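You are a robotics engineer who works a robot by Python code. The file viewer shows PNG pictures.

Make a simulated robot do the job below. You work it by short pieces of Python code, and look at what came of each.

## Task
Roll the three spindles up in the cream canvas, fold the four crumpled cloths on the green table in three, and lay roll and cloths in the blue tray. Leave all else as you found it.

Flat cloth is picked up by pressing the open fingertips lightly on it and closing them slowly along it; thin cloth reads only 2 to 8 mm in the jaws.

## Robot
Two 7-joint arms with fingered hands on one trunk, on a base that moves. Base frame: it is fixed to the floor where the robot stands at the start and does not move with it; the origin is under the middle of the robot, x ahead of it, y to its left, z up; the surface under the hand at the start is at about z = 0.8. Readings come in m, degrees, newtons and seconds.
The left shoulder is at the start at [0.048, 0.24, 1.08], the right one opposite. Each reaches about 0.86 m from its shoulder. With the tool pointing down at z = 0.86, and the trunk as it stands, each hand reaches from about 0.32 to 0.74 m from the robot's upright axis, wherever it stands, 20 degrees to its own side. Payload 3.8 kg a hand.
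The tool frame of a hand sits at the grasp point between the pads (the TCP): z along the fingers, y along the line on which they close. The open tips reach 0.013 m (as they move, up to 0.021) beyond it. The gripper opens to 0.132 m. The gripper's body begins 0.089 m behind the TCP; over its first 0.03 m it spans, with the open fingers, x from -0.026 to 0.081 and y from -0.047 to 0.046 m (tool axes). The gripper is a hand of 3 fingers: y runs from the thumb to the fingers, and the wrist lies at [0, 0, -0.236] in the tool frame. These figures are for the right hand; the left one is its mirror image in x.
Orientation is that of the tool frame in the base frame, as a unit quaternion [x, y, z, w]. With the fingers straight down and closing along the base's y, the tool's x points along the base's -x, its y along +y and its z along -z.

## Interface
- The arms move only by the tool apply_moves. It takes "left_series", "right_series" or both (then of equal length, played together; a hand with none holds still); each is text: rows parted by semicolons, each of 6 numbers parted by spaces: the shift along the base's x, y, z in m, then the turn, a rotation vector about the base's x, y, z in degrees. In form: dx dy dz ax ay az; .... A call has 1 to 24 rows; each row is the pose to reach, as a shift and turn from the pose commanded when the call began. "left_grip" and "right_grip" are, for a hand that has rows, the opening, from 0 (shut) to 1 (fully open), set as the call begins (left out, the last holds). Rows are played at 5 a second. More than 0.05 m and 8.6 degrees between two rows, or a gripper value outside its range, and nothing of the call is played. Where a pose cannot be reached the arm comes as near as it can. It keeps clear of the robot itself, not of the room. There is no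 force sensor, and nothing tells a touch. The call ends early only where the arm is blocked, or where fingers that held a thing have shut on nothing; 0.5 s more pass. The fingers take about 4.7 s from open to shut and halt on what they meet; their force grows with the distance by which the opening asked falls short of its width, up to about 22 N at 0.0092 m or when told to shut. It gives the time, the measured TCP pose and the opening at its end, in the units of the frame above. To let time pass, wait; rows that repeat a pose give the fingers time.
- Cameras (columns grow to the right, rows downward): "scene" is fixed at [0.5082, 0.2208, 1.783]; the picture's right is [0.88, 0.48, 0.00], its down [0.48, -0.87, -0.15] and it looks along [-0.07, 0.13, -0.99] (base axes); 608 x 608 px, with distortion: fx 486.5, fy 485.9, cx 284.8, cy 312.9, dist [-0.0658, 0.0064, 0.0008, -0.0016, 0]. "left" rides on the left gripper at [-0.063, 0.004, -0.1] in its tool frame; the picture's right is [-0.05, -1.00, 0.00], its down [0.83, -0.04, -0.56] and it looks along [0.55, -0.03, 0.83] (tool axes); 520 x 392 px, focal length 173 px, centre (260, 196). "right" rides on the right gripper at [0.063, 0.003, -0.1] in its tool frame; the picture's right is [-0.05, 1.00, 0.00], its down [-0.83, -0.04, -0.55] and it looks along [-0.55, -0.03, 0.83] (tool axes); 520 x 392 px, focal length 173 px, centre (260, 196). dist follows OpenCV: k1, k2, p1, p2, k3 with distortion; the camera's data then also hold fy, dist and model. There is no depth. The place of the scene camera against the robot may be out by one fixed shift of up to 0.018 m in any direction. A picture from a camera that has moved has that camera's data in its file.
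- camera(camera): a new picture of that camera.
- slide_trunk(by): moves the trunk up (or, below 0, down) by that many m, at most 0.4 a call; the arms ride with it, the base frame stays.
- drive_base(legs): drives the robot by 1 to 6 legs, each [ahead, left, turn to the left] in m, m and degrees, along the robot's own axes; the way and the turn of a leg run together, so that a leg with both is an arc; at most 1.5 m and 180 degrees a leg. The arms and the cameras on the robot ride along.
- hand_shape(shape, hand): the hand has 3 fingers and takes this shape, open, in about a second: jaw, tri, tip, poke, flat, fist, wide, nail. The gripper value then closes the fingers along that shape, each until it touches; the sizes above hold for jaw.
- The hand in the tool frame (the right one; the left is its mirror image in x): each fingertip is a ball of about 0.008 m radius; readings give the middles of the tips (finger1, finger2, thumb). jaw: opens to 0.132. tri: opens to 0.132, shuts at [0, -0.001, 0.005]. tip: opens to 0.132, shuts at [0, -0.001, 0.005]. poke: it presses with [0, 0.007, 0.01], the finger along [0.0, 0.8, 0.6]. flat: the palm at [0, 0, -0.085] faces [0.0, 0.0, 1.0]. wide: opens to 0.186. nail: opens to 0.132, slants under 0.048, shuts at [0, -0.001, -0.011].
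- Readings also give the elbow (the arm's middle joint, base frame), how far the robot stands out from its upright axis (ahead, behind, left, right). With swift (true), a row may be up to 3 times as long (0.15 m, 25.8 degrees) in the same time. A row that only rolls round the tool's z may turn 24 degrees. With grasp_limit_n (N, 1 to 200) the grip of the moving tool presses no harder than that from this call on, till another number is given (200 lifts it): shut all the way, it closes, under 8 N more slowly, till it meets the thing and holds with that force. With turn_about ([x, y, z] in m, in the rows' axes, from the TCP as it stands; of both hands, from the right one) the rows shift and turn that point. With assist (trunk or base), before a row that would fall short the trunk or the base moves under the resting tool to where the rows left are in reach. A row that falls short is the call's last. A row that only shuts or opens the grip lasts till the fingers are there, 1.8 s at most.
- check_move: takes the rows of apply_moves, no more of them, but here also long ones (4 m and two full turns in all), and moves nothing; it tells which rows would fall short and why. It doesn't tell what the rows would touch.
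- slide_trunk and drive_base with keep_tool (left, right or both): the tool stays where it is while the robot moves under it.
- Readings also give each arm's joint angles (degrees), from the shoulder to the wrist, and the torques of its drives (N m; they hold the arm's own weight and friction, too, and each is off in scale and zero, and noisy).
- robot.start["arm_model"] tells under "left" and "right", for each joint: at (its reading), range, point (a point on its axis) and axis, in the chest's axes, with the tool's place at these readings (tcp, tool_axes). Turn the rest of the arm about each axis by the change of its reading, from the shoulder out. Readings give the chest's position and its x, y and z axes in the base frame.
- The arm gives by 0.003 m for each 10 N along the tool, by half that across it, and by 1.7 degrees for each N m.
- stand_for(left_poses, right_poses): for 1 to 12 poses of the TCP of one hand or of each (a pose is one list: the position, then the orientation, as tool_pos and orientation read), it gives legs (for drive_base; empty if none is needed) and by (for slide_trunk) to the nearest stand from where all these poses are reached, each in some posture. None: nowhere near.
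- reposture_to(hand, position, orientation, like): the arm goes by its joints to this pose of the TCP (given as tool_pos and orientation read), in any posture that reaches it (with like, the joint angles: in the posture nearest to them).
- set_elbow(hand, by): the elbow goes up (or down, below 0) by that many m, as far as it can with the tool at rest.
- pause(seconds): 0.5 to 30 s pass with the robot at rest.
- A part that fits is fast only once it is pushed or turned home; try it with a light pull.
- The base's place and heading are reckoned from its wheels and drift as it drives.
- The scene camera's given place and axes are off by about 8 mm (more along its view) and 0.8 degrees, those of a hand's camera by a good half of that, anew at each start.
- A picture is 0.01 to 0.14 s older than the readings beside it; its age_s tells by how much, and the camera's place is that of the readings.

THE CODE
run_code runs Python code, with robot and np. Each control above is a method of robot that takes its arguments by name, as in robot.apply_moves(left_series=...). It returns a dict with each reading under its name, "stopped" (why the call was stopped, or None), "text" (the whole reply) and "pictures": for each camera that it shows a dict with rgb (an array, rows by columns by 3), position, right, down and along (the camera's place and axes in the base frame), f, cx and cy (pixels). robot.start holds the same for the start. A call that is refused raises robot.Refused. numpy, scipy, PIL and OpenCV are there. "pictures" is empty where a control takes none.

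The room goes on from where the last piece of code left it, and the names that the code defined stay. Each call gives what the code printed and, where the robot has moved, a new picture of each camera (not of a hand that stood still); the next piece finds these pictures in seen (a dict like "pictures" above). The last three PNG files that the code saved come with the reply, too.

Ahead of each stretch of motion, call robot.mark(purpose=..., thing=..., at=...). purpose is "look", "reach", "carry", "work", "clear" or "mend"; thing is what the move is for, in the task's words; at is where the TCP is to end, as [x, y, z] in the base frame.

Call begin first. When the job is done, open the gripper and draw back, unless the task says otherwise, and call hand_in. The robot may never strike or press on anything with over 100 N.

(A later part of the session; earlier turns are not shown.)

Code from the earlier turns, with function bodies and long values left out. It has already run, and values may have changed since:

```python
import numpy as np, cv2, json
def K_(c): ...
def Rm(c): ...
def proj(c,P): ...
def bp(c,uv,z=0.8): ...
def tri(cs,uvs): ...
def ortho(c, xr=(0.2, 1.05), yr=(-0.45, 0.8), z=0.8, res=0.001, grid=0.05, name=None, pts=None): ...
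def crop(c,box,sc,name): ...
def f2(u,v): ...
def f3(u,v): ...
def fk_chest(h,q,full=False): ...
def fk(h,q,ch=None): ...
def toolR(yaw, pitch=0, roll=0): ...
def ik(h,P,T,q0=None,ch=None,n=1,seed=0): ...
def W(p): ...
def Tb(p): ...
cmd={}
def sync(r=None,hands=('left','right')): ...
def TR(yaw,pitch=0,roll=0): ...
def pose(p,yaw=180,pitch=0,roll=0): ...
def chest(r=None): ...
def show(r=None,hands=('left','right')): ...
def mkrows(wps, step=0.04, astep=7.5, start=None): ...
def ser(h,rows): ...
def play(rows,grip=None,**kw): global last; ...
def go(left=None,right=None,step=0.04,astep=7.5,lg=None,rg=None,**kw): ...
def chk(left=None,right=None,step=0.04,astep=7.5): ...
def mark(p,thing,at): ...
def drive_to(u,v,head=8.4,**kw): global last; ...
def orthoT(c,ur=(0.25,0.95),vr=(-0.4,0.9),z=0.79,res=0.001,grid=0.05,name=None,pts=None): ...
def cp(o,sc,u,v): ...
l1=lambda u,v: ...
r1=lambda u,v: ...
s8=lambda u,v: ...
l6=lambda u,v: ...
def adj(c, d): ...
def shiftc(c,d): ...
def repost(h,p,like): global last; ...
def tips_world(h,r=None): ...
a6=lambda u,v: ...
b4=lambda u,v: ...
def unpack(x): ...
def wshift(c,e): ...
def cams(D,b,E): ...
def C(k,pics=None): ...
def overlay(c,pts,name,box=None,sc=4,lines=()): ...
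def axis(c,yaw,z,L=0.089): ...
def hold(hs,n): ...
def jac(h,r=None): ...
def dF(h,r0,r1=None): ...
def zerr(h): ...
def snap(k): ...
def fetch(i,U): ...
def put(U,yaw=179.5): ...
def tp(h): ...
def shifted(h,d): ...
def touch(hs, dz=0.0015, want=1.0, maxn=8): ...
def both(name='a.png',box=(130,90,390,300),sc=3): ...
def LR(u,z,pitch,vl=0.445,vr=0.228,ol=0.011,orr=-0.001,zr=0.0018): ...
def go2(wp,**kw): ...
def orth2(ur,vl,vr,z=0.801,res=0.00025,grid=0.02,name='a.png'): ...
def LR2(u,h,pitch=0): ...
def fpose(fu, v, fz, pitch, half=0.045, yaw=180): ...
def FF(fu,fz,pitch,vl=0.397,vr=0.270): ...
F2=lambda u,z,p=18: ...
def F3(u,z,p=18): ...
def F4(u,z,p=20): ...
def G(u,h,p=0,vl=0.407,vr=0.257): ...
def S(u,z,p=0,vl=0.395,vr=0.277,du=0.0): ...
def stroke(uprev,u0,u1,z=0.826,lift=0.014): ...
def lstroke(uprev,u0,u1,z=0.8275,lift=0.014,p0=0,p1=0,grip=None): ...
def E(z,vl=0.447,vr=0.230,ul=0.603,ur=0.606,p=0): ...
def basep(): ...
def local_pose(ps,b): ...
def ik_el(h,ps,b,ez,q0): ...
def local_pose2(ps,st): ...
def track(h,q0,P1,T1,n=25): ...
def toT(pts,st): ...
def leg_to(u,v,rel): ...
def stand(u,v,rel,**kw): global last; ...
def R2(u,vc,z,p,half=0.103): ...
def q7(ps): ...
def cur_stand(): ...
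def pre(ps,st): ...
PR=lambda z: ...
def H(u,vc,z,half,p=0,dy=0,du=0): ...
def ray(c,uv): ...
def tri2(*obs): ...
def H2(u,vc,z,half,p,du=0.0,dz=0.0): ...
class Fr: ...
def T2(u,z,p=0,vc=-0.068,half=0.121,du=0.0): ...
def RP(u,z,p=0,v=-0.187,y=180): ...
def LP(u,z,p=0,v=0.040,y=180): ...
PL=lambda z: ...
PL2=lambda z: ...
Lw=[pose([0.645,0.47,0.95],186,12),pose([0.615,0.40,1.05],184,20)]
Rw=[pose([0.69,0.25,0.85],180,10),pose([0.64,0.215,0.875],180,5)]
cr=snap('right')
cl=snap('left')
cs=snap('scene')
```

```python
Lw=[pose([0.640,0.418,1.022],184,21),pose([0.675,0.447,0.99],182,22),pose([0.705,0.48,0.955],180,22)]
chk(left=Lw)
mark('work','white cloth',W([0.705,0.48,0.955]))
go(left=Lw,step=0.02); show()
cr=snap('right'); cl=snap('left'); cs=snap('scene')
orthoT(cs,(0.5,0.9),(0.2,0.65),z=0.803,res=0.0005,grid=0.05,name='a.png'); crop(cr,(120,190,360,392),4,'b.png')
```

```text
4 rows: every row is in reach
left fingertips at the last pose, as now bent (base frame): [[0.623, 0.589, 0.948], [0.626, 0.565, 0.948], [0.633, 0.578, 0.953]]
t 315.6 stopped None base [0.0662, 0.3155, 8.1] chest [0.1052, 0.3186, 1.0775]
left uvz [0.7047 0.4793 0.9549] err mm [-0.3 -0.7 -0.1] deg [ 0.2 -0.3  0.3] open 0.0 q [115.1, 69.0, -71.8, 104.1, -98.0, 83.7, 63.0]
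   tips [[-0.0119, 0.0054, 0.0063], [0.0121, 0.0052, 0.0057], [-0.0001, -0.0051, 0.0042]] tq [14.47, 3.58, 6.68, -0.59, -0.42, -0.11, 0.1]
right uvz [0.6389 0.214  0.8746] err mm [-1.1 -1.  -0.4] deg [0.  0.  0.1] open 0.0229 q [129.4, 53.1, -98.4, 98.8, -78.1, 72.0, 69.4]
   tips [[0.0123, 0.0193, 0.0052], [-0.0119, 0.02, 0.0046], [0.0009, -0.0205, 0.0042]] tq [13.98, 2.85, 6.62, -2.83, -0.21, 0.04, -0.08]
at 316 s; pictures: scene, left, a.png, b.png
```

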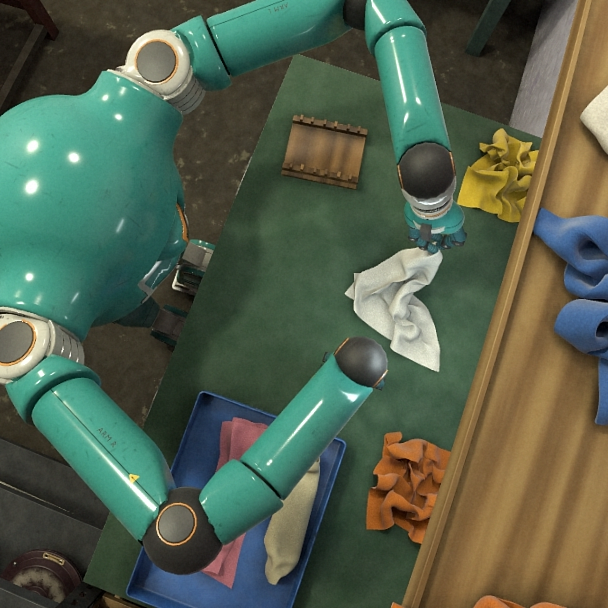

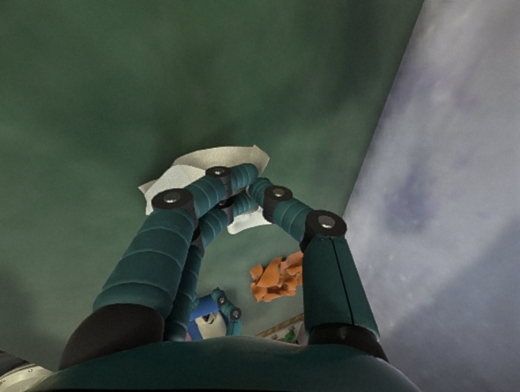

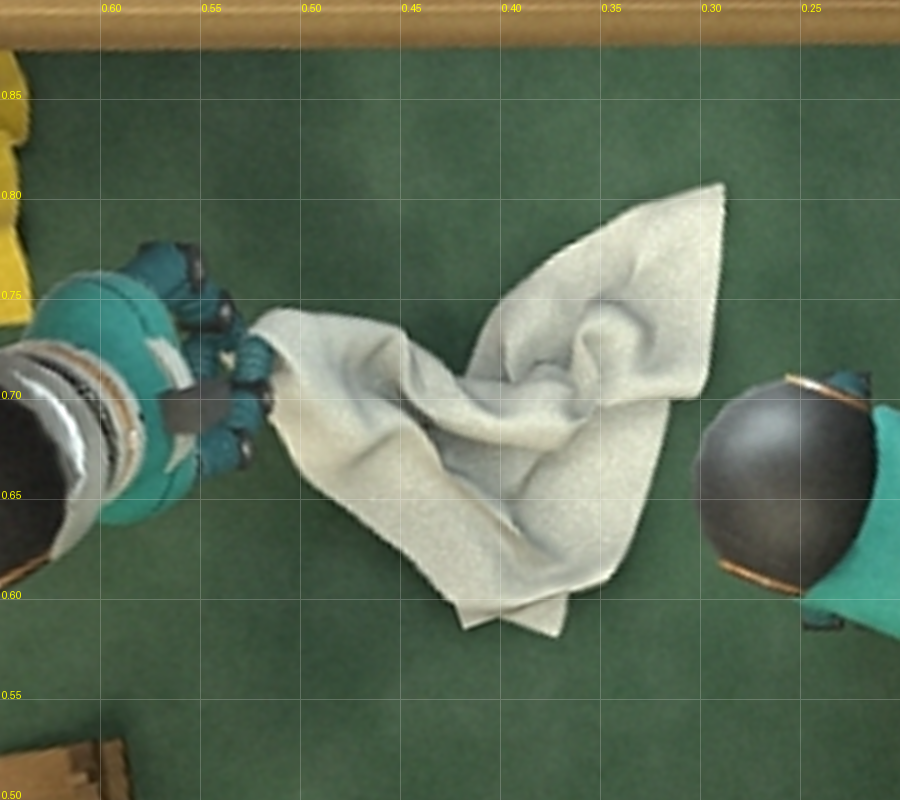

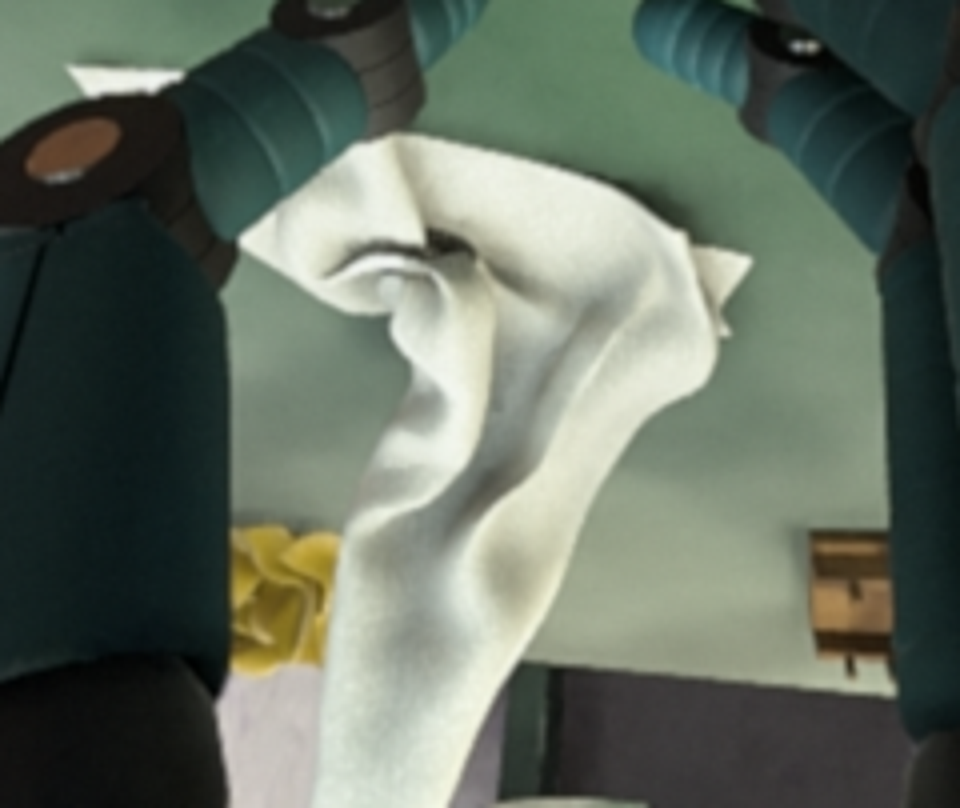

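```python
crop(cs,(335,255,395,320),14,'a.png'); crop(cl,(125,135,285,240),6,'b.png'); crop(cr,(260,225,330,300),12,'c.png')
```

```text
at 316 s; pictures: a.png, b.png, c.png
```

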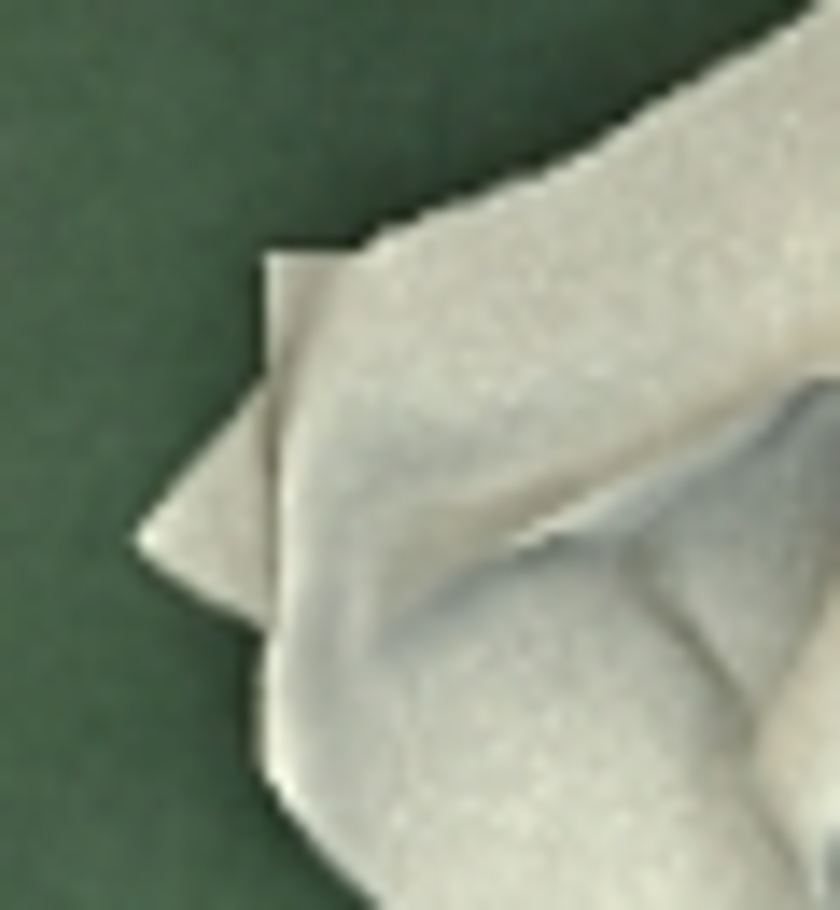

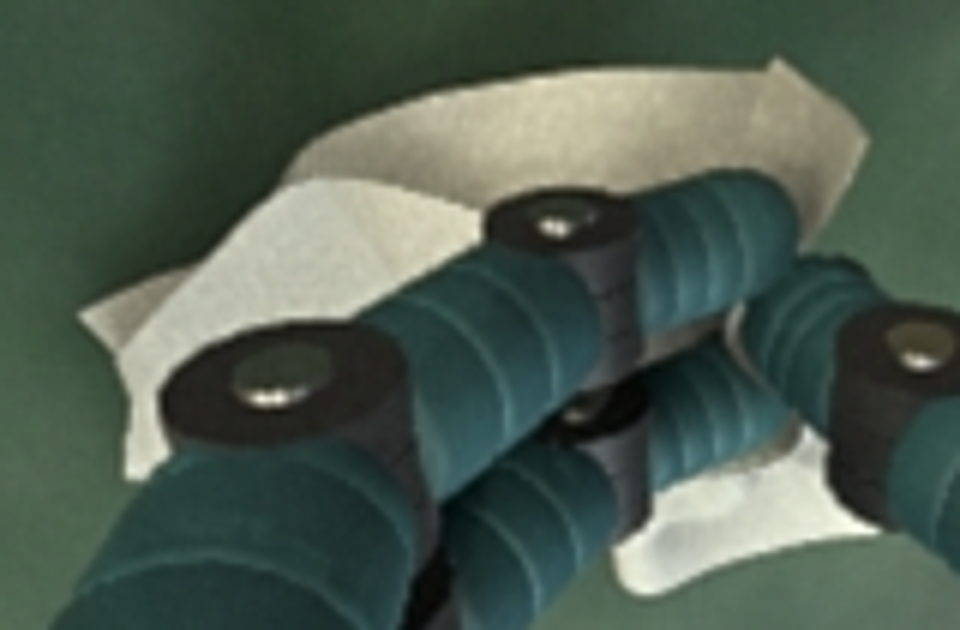

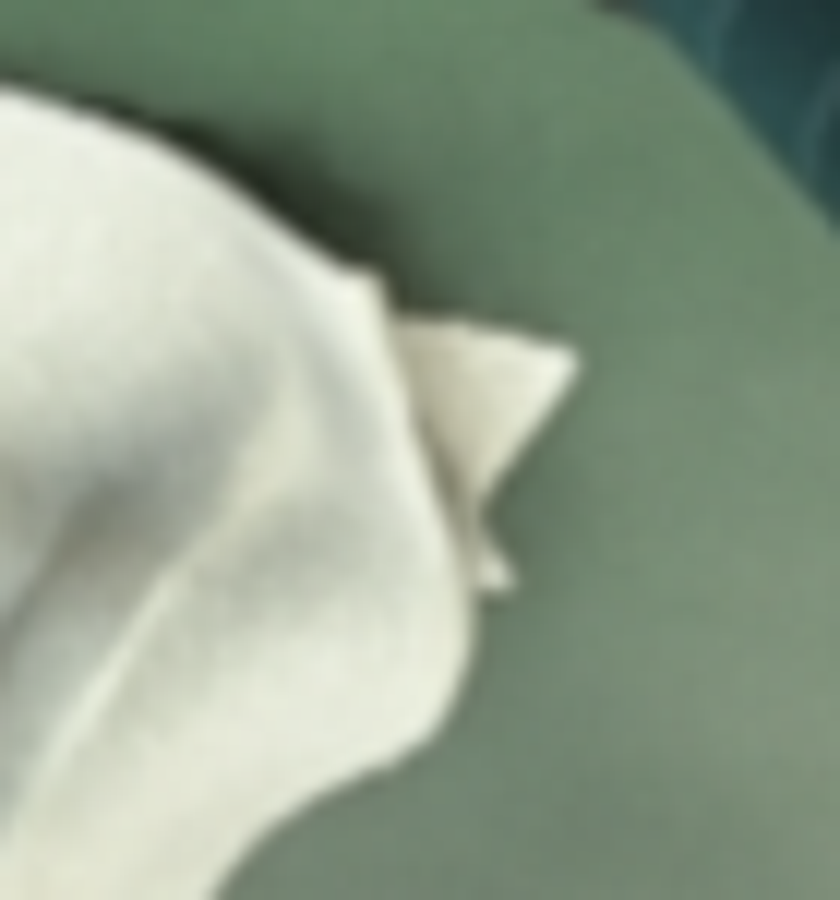

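```python
print('big',tri2((cr,(260+578/12,225+355/12)),(cs,(335+133/14,255+540/14))))
print('small',tri2((cr,(260+515/12,225+585/12)),(cs,(335+266/14,255+252/14)),(cl,(125+80/6,135+315/6))))
print('vertex',tri2((cr,(260+380/12,225+272/12)),(cs,(335+265/14,255+765/14))))
Rw=[fpose(0.585,0.27,0.862,10,0.0195),fpose(0.572,0.355,0.835,20,0.0195)]
chk(right=Rw)
mark('reach','white cloth',Rw[-1][0])
go(right=Rw,step=0.035); show()
cr=snap('right'); 
orthoT(cr,(0.53,0.67),(0.30,0.46),z=0.803,res=0.0002,grid=0.01,name='a.png',pts=Tb(tips_world('right')))
crop(cr,(170,130,400,320),4,'b.png')
```

```text
big (array([0.5832, 0.3712, 0.8034]), np.float64(0.0004))
small (array([0.5899, 0.417 , 0.8037]), np.float64(0.0059))
vertex (array([0.6097, 0.3445, 0.8145]), np.float64(0.0008))
4 rows: every row is in reach
right fingertips at the last pose, as now bent (base frame): [[0.515, 0.422, 0.835], [0.511, 0.446, 0.835], [0.55, 0.439, 0.85]]
t 317.0 stopped None base [0.0662, 0.3156, 8.1] chest [0.1058, 0.319, 1.0759]
left uvz [0.7047 0.4792 0.955 ] err mm [-0.3 -0.8  0. ] deg [ 0.2 -0.3  0.3] open 0.0 q [115.4, 69.1, -71.7, 104.1, -97.9, 84.0, 63.0]
   tips [[-0.0119, 0.0054, 0.0063], [0.0121, 0.0052, 0.0057], [-0.0001, -0.0051, 0.0042]] tq [14.32, 4.12, 6.89, -0.44, -0.27, -0.12, 0.0]
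right uvz [0.5878 0.354  0.8459] err mm [-0.8 -1.  -0.5] deg [-0.1  0.2 -0.1] open 0.0229 q [135.7, 31.3, -101.8, 105.0, -95.5, 66.8, 104.0]
   tips [[0.0123, 0.0193, 0.0052], [-0.0119, 0.02, 0.0046], [0.0009, -0.0205, 0.0042]] tq [13.69, 4.83, 6.54, -2.84, -0.45, 0.03, -0.14]
at 317 s; pictures: scene, right, a.png, b.png
```

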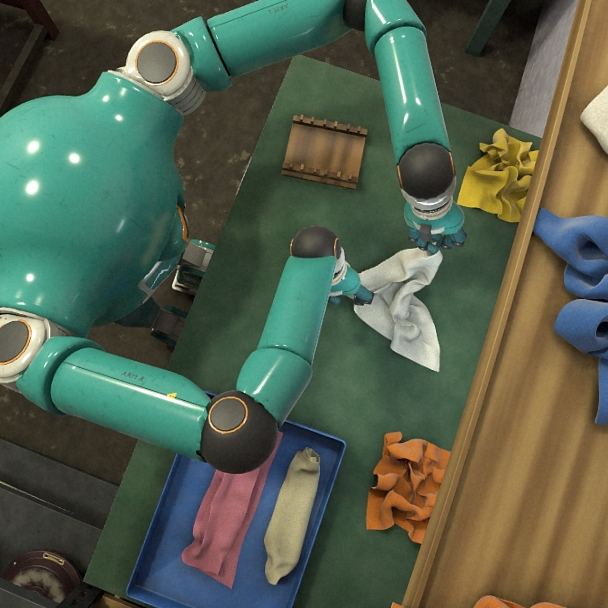

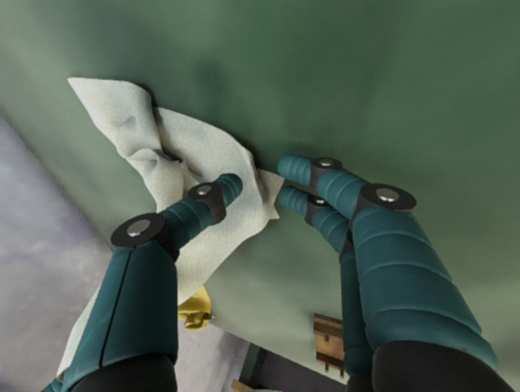

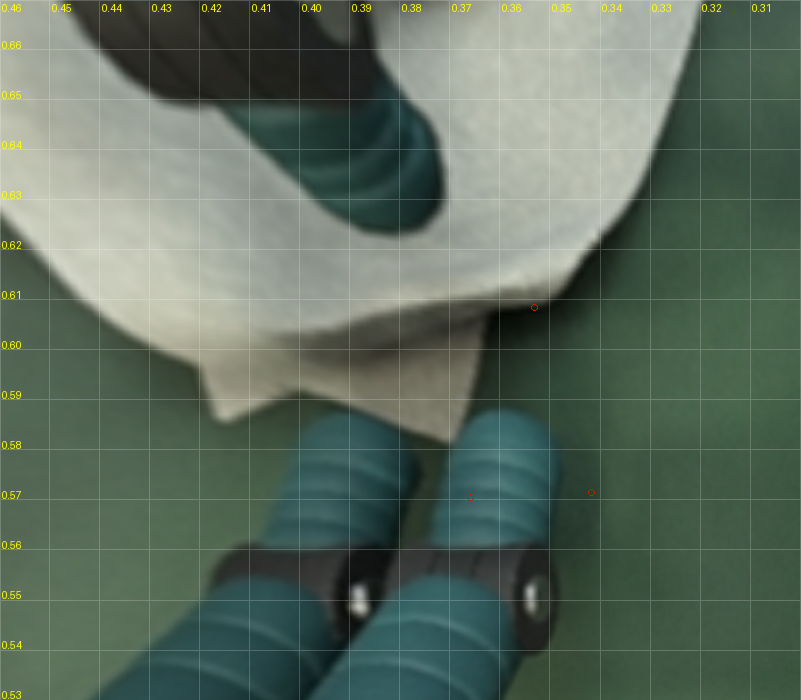

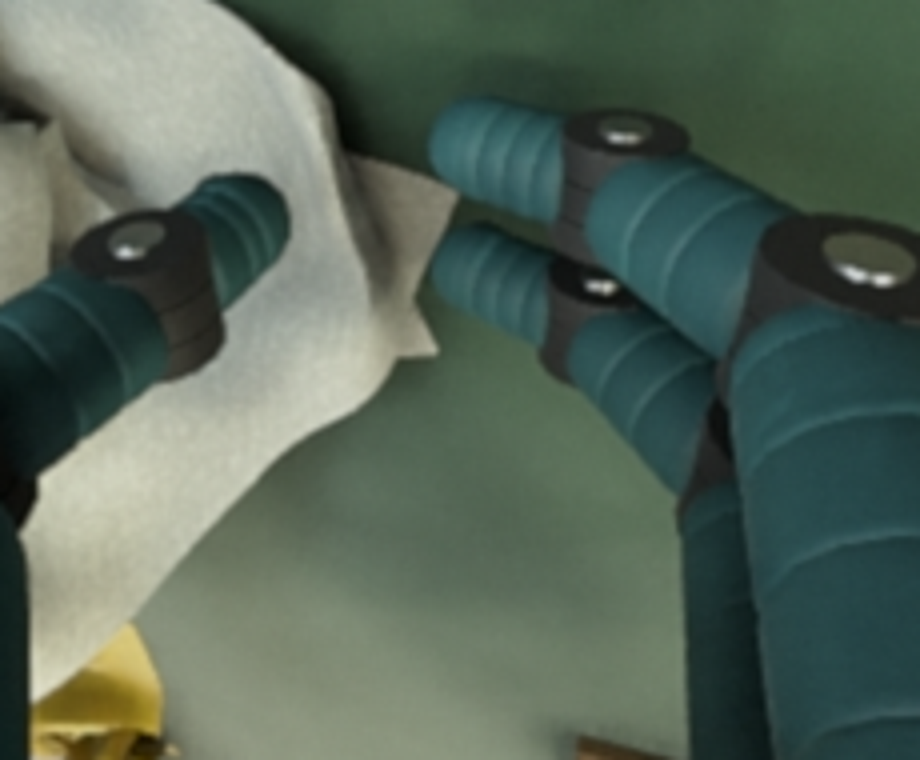

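```python
mark('work','white cloth',fpose(0.575,0.355,0.8085,20,0.0195)[0])
go(right=[fpose(0.589,0.3645,0.822,20,0.0195),fpose(0.592,0.365,0.8085,20,0.0195)],step=0.012); print(zerr('right'))
cr=snap('right'); 
orthoT(cr,(0.53,0.67),(0.30,0.46),z=0.802,res=0.0002,grid=0.01,name='a.png',pts=Tb(tips_world('right')))
print(np.round(Tb(tips_world('right')),4))
```

```text
0.6321441012198115
[[0.5907 0.3521 0.8091]
 [0.5911 0.3761 0.8086]
 [0.6279 0.3635 0.8234]]
at 318 s; pictures: scene, right, a.png
```

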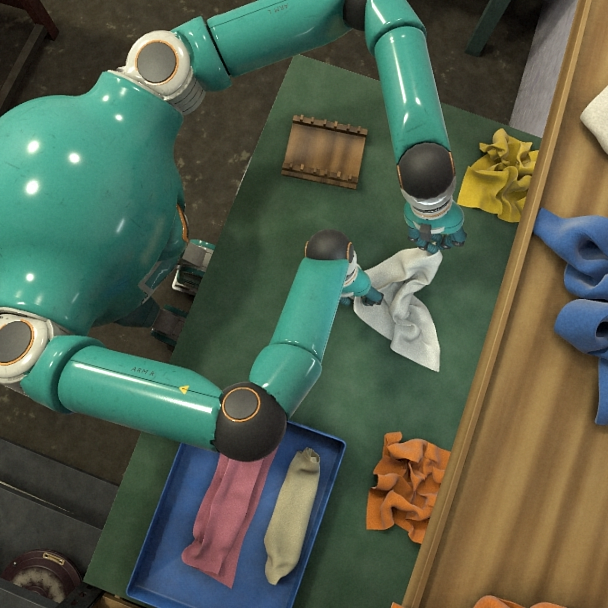

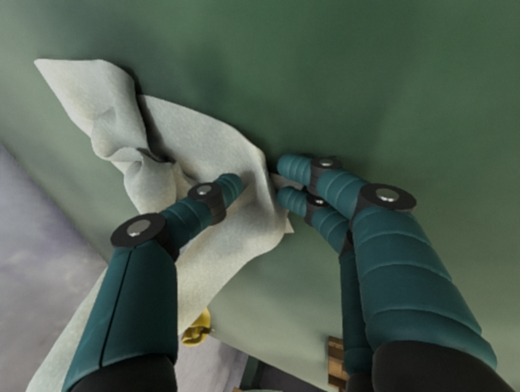

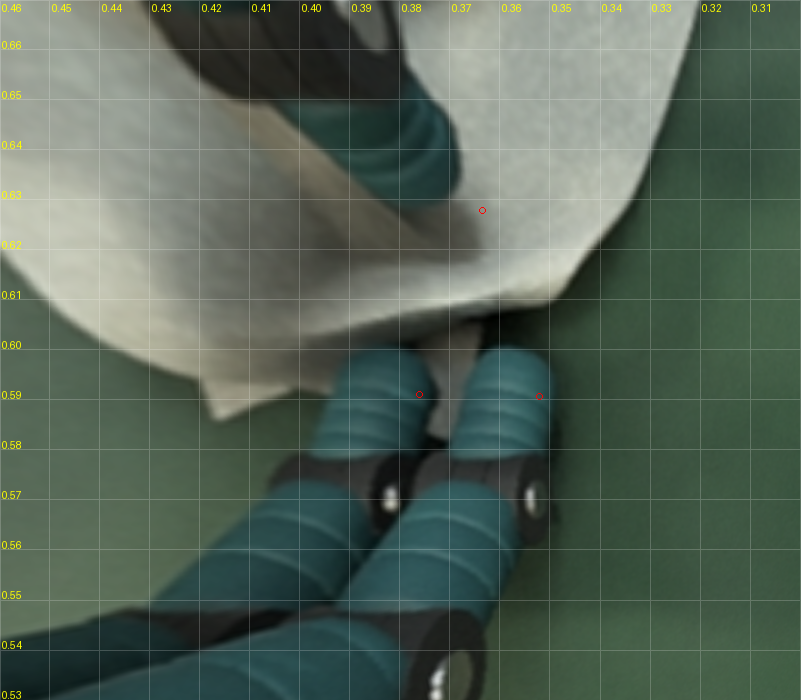

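```python
Rw=[fpose(0.585,0.361,0.8075,20,0.0195),fpose(0.560,0.340,0.8075,20,0.0195)]
Lw=[pose([0.70,0.487,0.945],180,20),pose([0.675,0.52,0.895],178,12)]
go(left=Lw,right=Rw,step=0.012); print(zerr('right'))
cr=snap('right'); cs=snap('scene')
orthoT(cr,(0.52,0.72),(0.28,0.48),z=0.802,res=0.00025,grid=0.01,name='a.png',pts=Tb(tips_world('right')))
orthoT(cs,(0.5,0.9),(0.2,0.65),z=0.803,res=0.0005,grid=0.05,name='b.png')
```

```text
1.7321441012199124
at 320 s; pictures: scene, right, left, a.png, b.png
```

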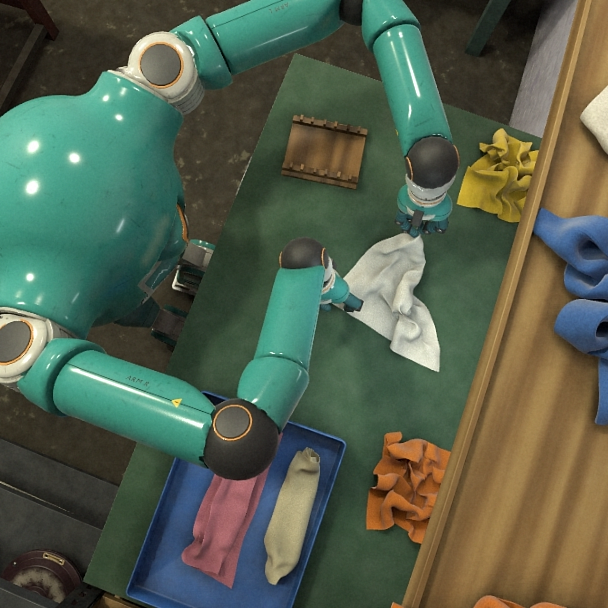

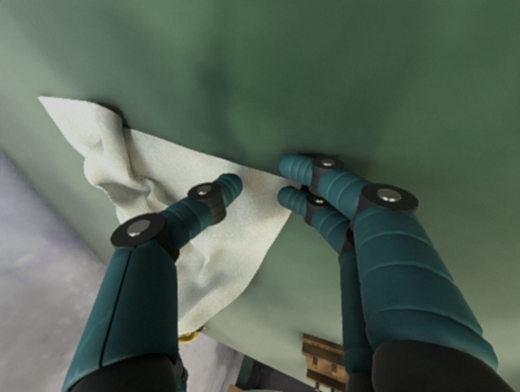

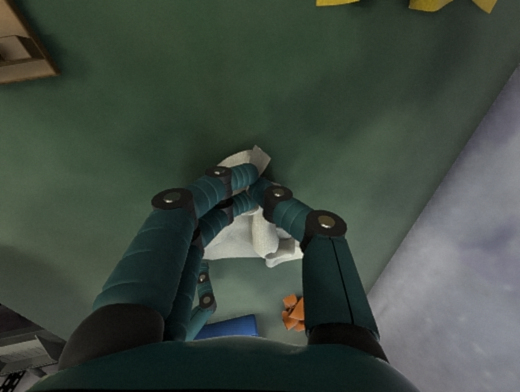

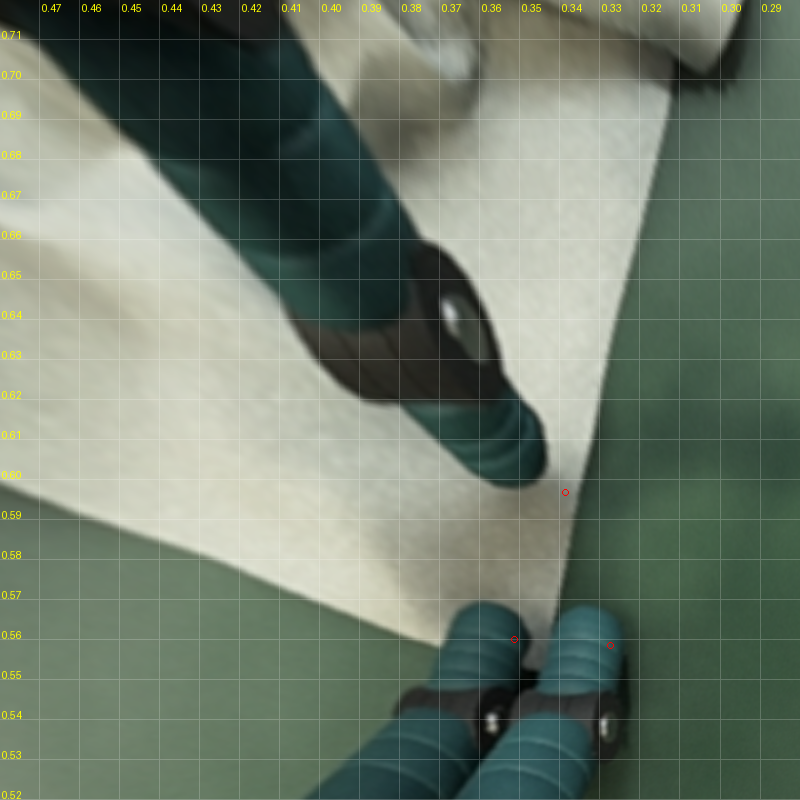

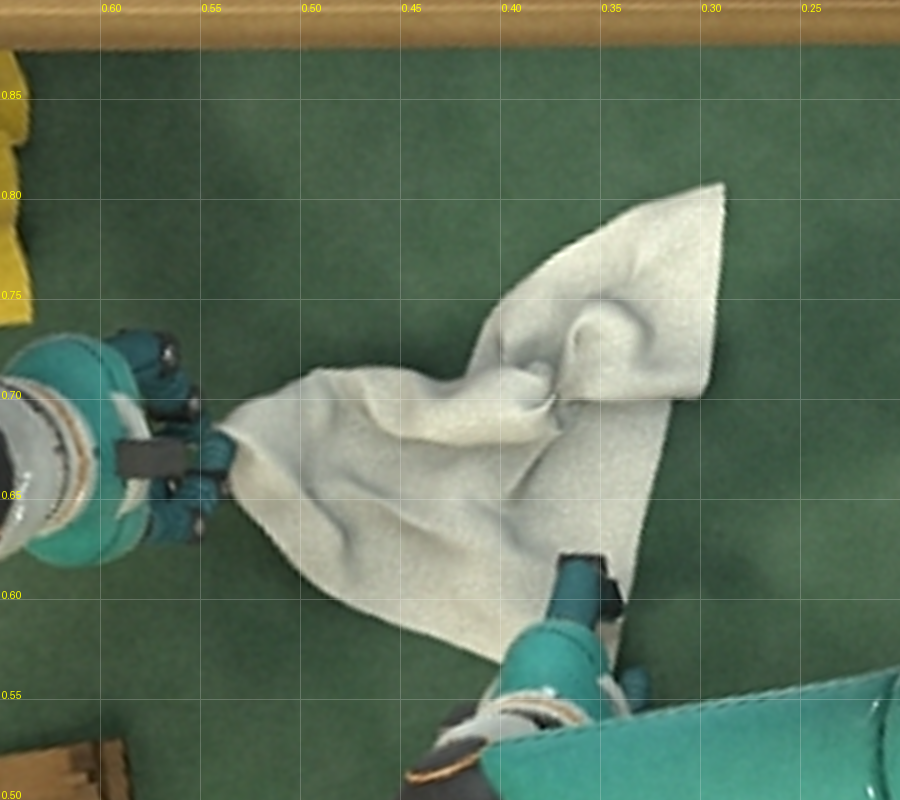

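```python
mark('reach','white cloth',W([0.5818,0.3575,0.814]))
go(right=[fpose(0.560,0.342,0.816,15,0.0195,177),pose([0.581,0.356,0.822],168,2),pose([0.5825,0.358,0.814],166,0)],step=0.012); print(zerr('right'))
cr=snap('right')
orthoT(cr,(0.52,0.66),(0.30,0.44),z=0.802,res=0.0002,grid=0.01,name='a.png',pts=Tb(tips_world('right')))
```

```text
2.100000000000213
at 321 s; pictures: scene, right, a.png
```

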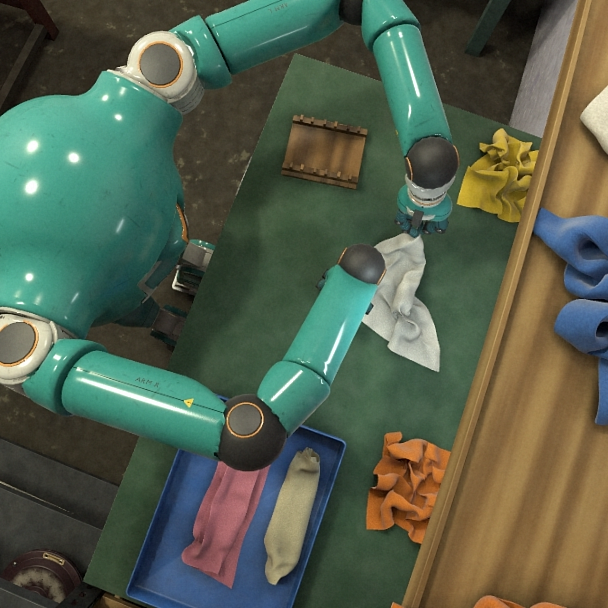

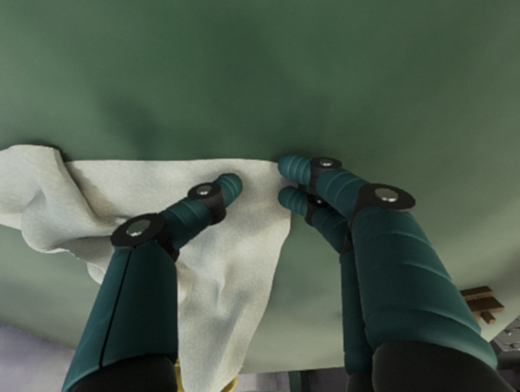

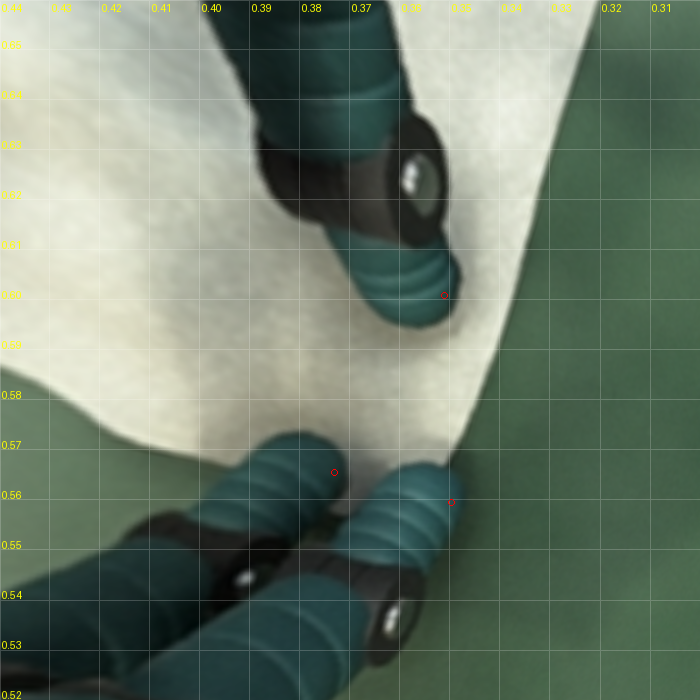

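```python
play({'right':[pose([0.5825,0.358,0.8215],166,0),pose([0.584,0.362,0.8225],165,0),pose([0.5865,0.367,0.8215],164,0),pose([0.5865,0.367,0.814],164,0)]}); print(zerr('right'))
cr=snap('right')
orthoT(cr,(0.52,0.66),(0.30,0.44),z=0.802,res=0.0002,grid=0.01,name='a.png',pts=Tb(tips_world('right')))
```

```text
2.4000000000000687
at 323 s; pictures: scene, right, a.png
```

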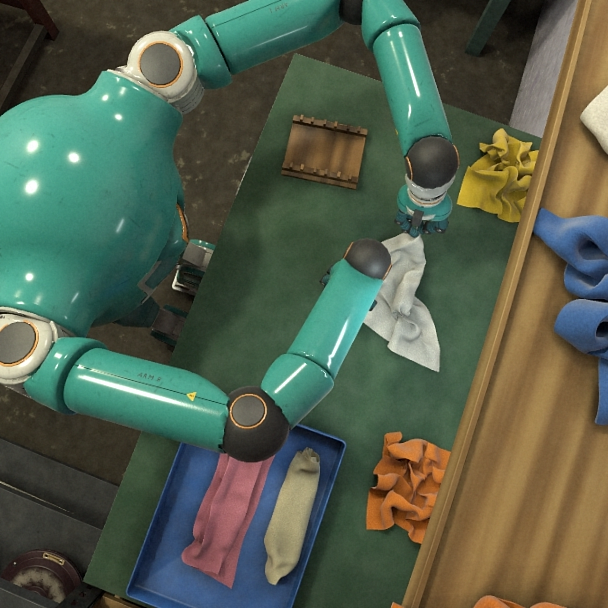

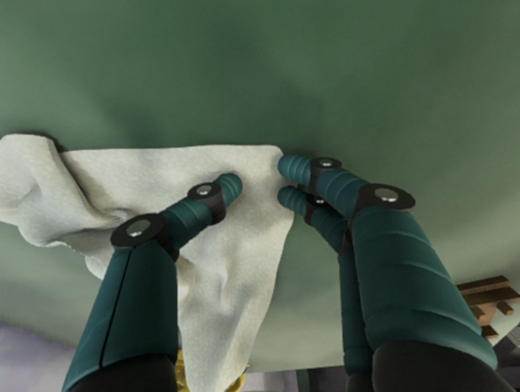

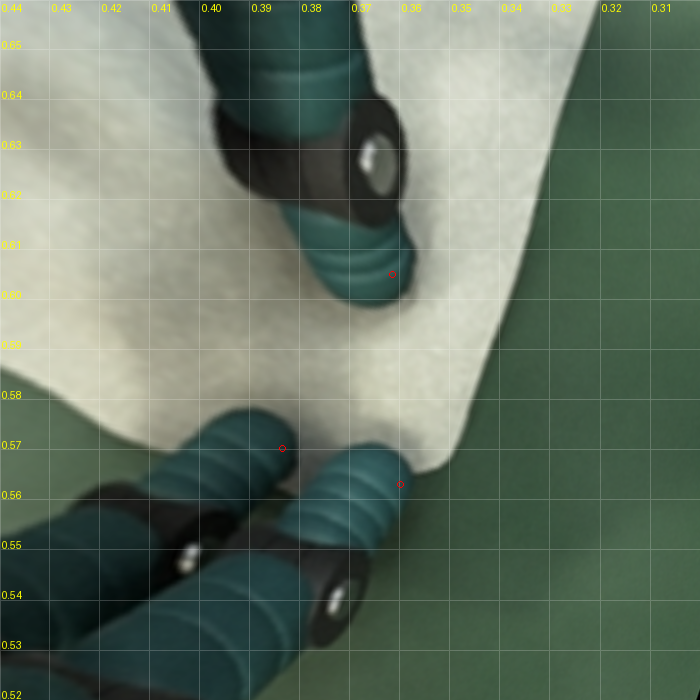

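```python
mark('work','white cloth',W([0.5865,0.367,0.814]))
p=cmd['right']
play({'right':[p]*7},{'right':0.0})
go(right=[pose([0.588,0.355,0.85],168,2)],step=0.015); show()
cr=snap('right'); crop(cr,(130,90,390,300),4,'a.png')
```

```text
t 326.6 stopped None base [0.0662, 0.3155, 8.1] chest [0.1052, 0.3188, 1.0773]
left uvz [0.6741 0.519  0.8955] err mm [-0.9 -1.   0.5] deg [-0.2 -0.1  0.3] open 0.0 q [108.3, 73.1, -72.5, 104.2, -92.4, 82.6, 55.4]
   tips [[-0.012, 0.0058, 0.0049], [0.0121, 0.0052, 0.0057], [-0.0001, -0.0051, 0.0042]] tq [13.37, 4.3, 6.68, -0.54, -0.16, -0.1, 0.07]
right uvz [0.587  0.3533 0.85  ] err mm [-1.  -1.7  0. ] deg [ 0.2 -0.1  0.1] open 0.0 q [130.1, 31.8, -95.9, 90.6, -76.0, 72.0, 94.3]
   tips [[0.0111, -0.0025, 0.0023], [-0.0124, 0.0018, 0.0038], [0.0006, -0.0015, 0.0027]] tq [14.82, 3.94, 6.75, -2.78, -0.14, 0.23, -0.09]
at 327 s; pictures: scene, right, a.png
```

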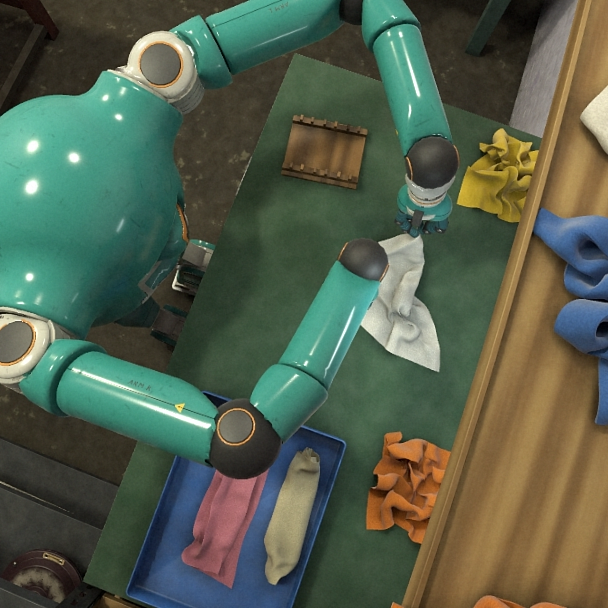

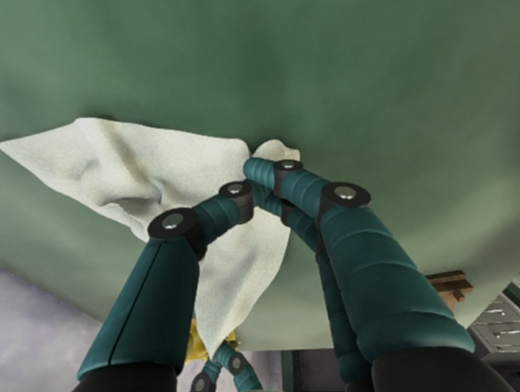

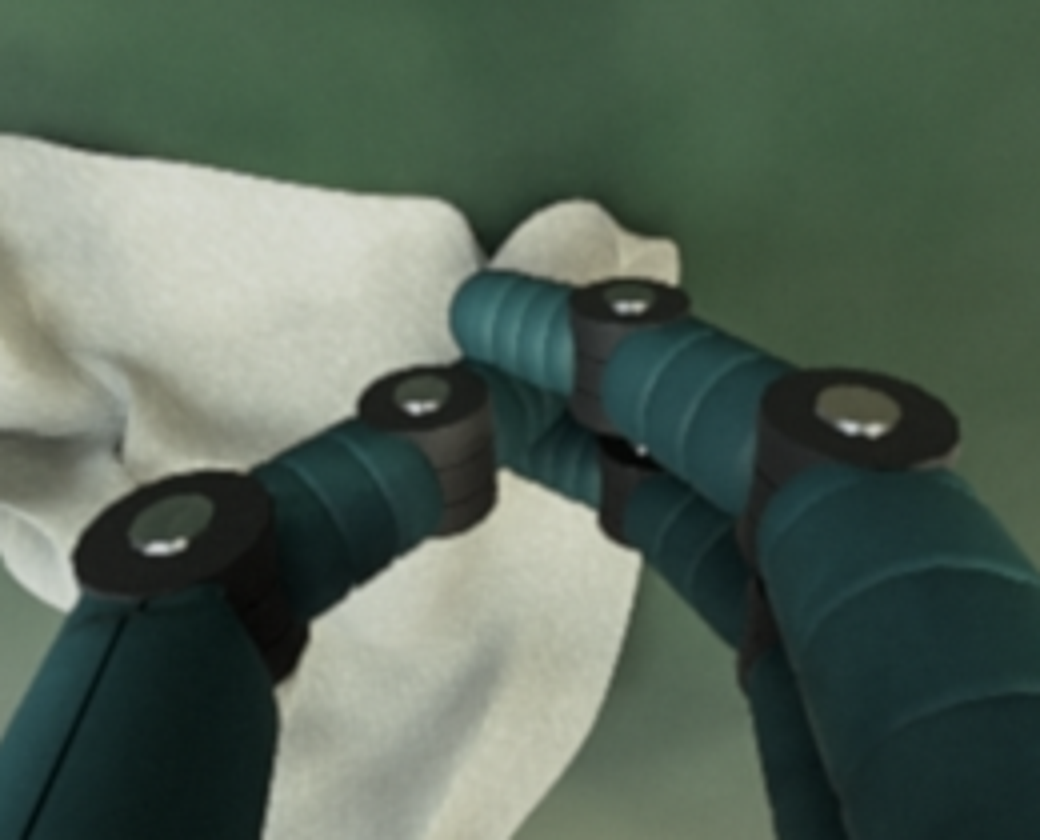

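```python
cl=snap('left'); cs=snap('scene')
orthoT(cr,(0.52,0.66),(0.30,0.44),z=0.803,res=0.0002,grid=0.01,name='a.png',pts=Tb(tips_world('right')))
crop(cl,(150,160,330,340),5,'b.png')
```

```text
at 328 s; pictures: a.png, b.png
```

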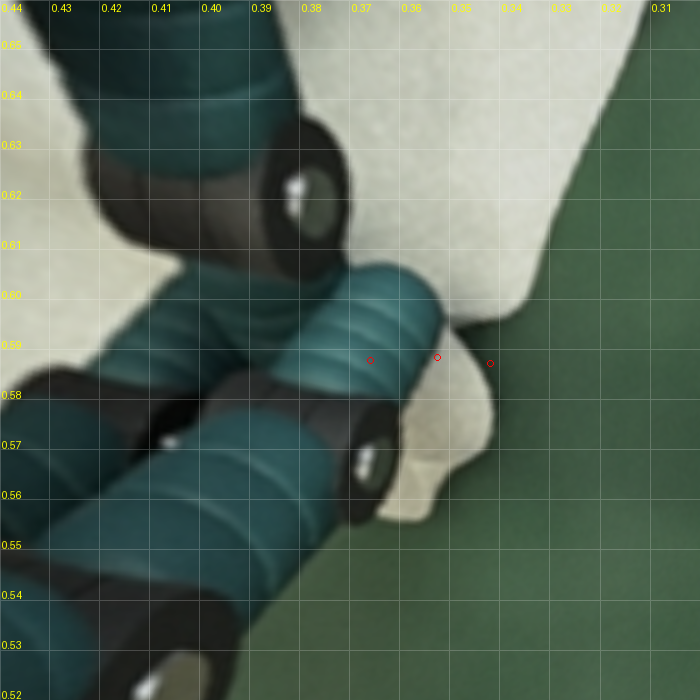

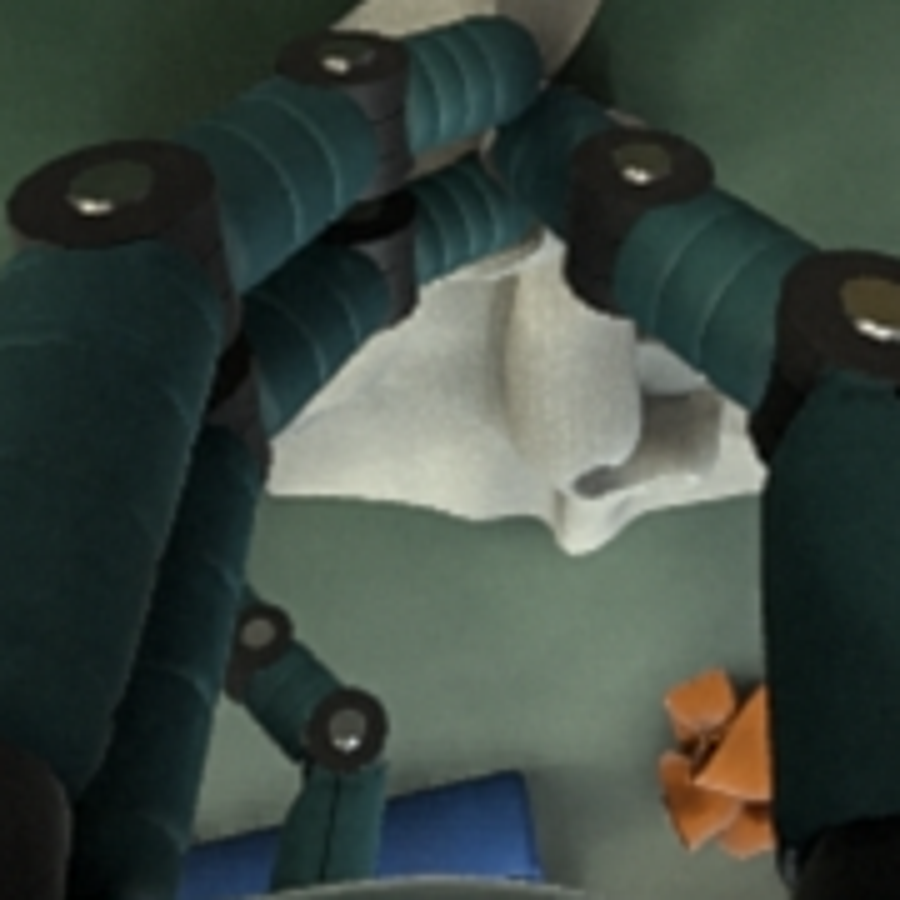

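```python
go(right=[pose([0.60,0.325,0.875],172,4)],step=0.015); show(hands=('right',))
cr=snap('right'); crop(cr,(130,90,390,300),4,'a.png')
```

```text
t 328.7 stopped None base [0.0662, 0.3155, 8.1] chest [0.1053, 0.319, 1.0773]
right uvz [0.5994 0.3242 0.8753] err mm [-0.6 -0.8  0.3] deg [-0.2  0.  -0. ] open 0.0 q [131.6, 37.4, -95.2, 94.0, -76.3, 73.7, 88.9]
   tips [[0.0121, -0.0026, 0.002], [-0.0119, 0.0057, 0.0044], [-0.0004, -0.0026, -0.0004]] tq [14.79, 4.24, 6.42, -2.5, -0.22, 0.16, -0.04]
at 329 s; pictures: scene, right, a.png
```

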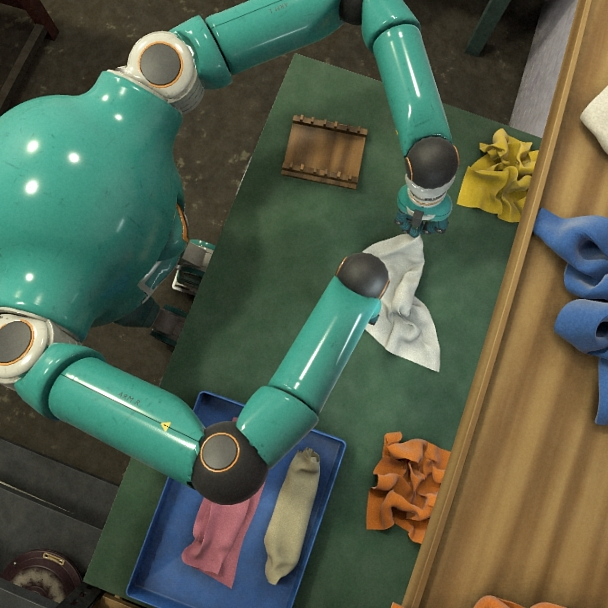

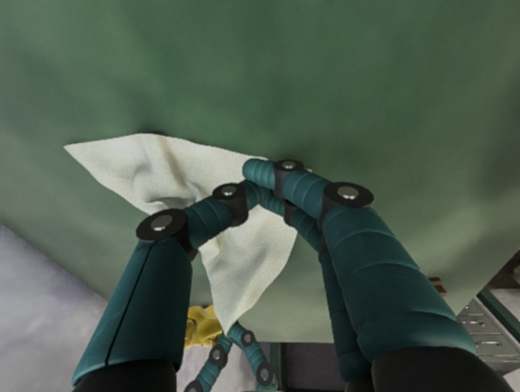

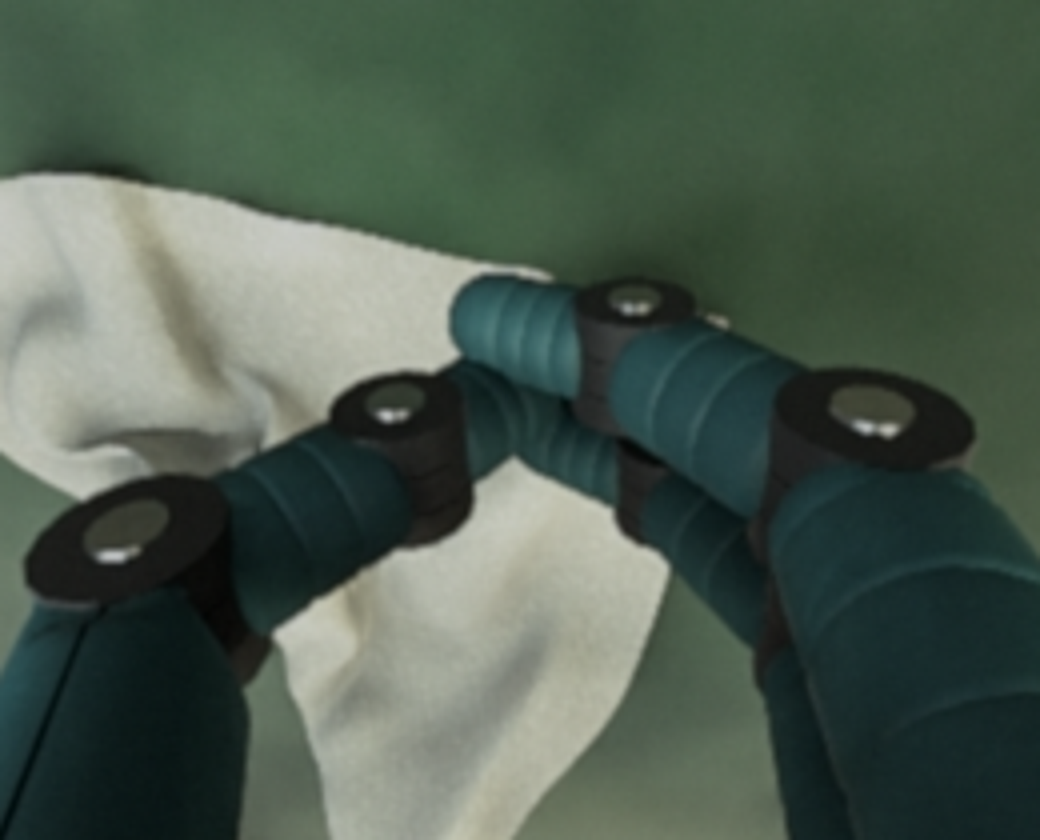

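```python
mark('mend','white cloth',W([0.575,0.36,0.845]))
go(right=[pose([0.574,0.362,0.848],166,0)],step=0.007,rg=0.2); show(hands=('right',))
cr=snap('right'); crop(cr,(170,110,370,260),5,'a.png')
orthoT(cr,(0.52,0.66),(0.30,0.44),z=0.803,res=0.0002,grid=0.01,name='b.png',pts=Tb(tips_world('right')))
```

```text
t 330.7 stopped None base [0.0662, 0.3155, 8.1] chest [0.1053, 0.319, 1.0773]
right uvz [0.5735 0.361  0.848 ] err mm [-0.5 -1.   0. ] deg [-0.1 -0.2  0. ] open 0.0285 q [129.7, 30.5, -95.2, 90.4, -74.5, 72.9, 97.1]
   tips [[0.0115, 0.0219, 0.0047], [-0.0127, 0.0214, 0.0047], [-0.0001, -0.0224, 0.004]] tq [13.86, 4.43, 6.78, -3.0, -0.12, 0.16, -0.1]
at 331 s; pictures: scene, right, a.png, b.png
```

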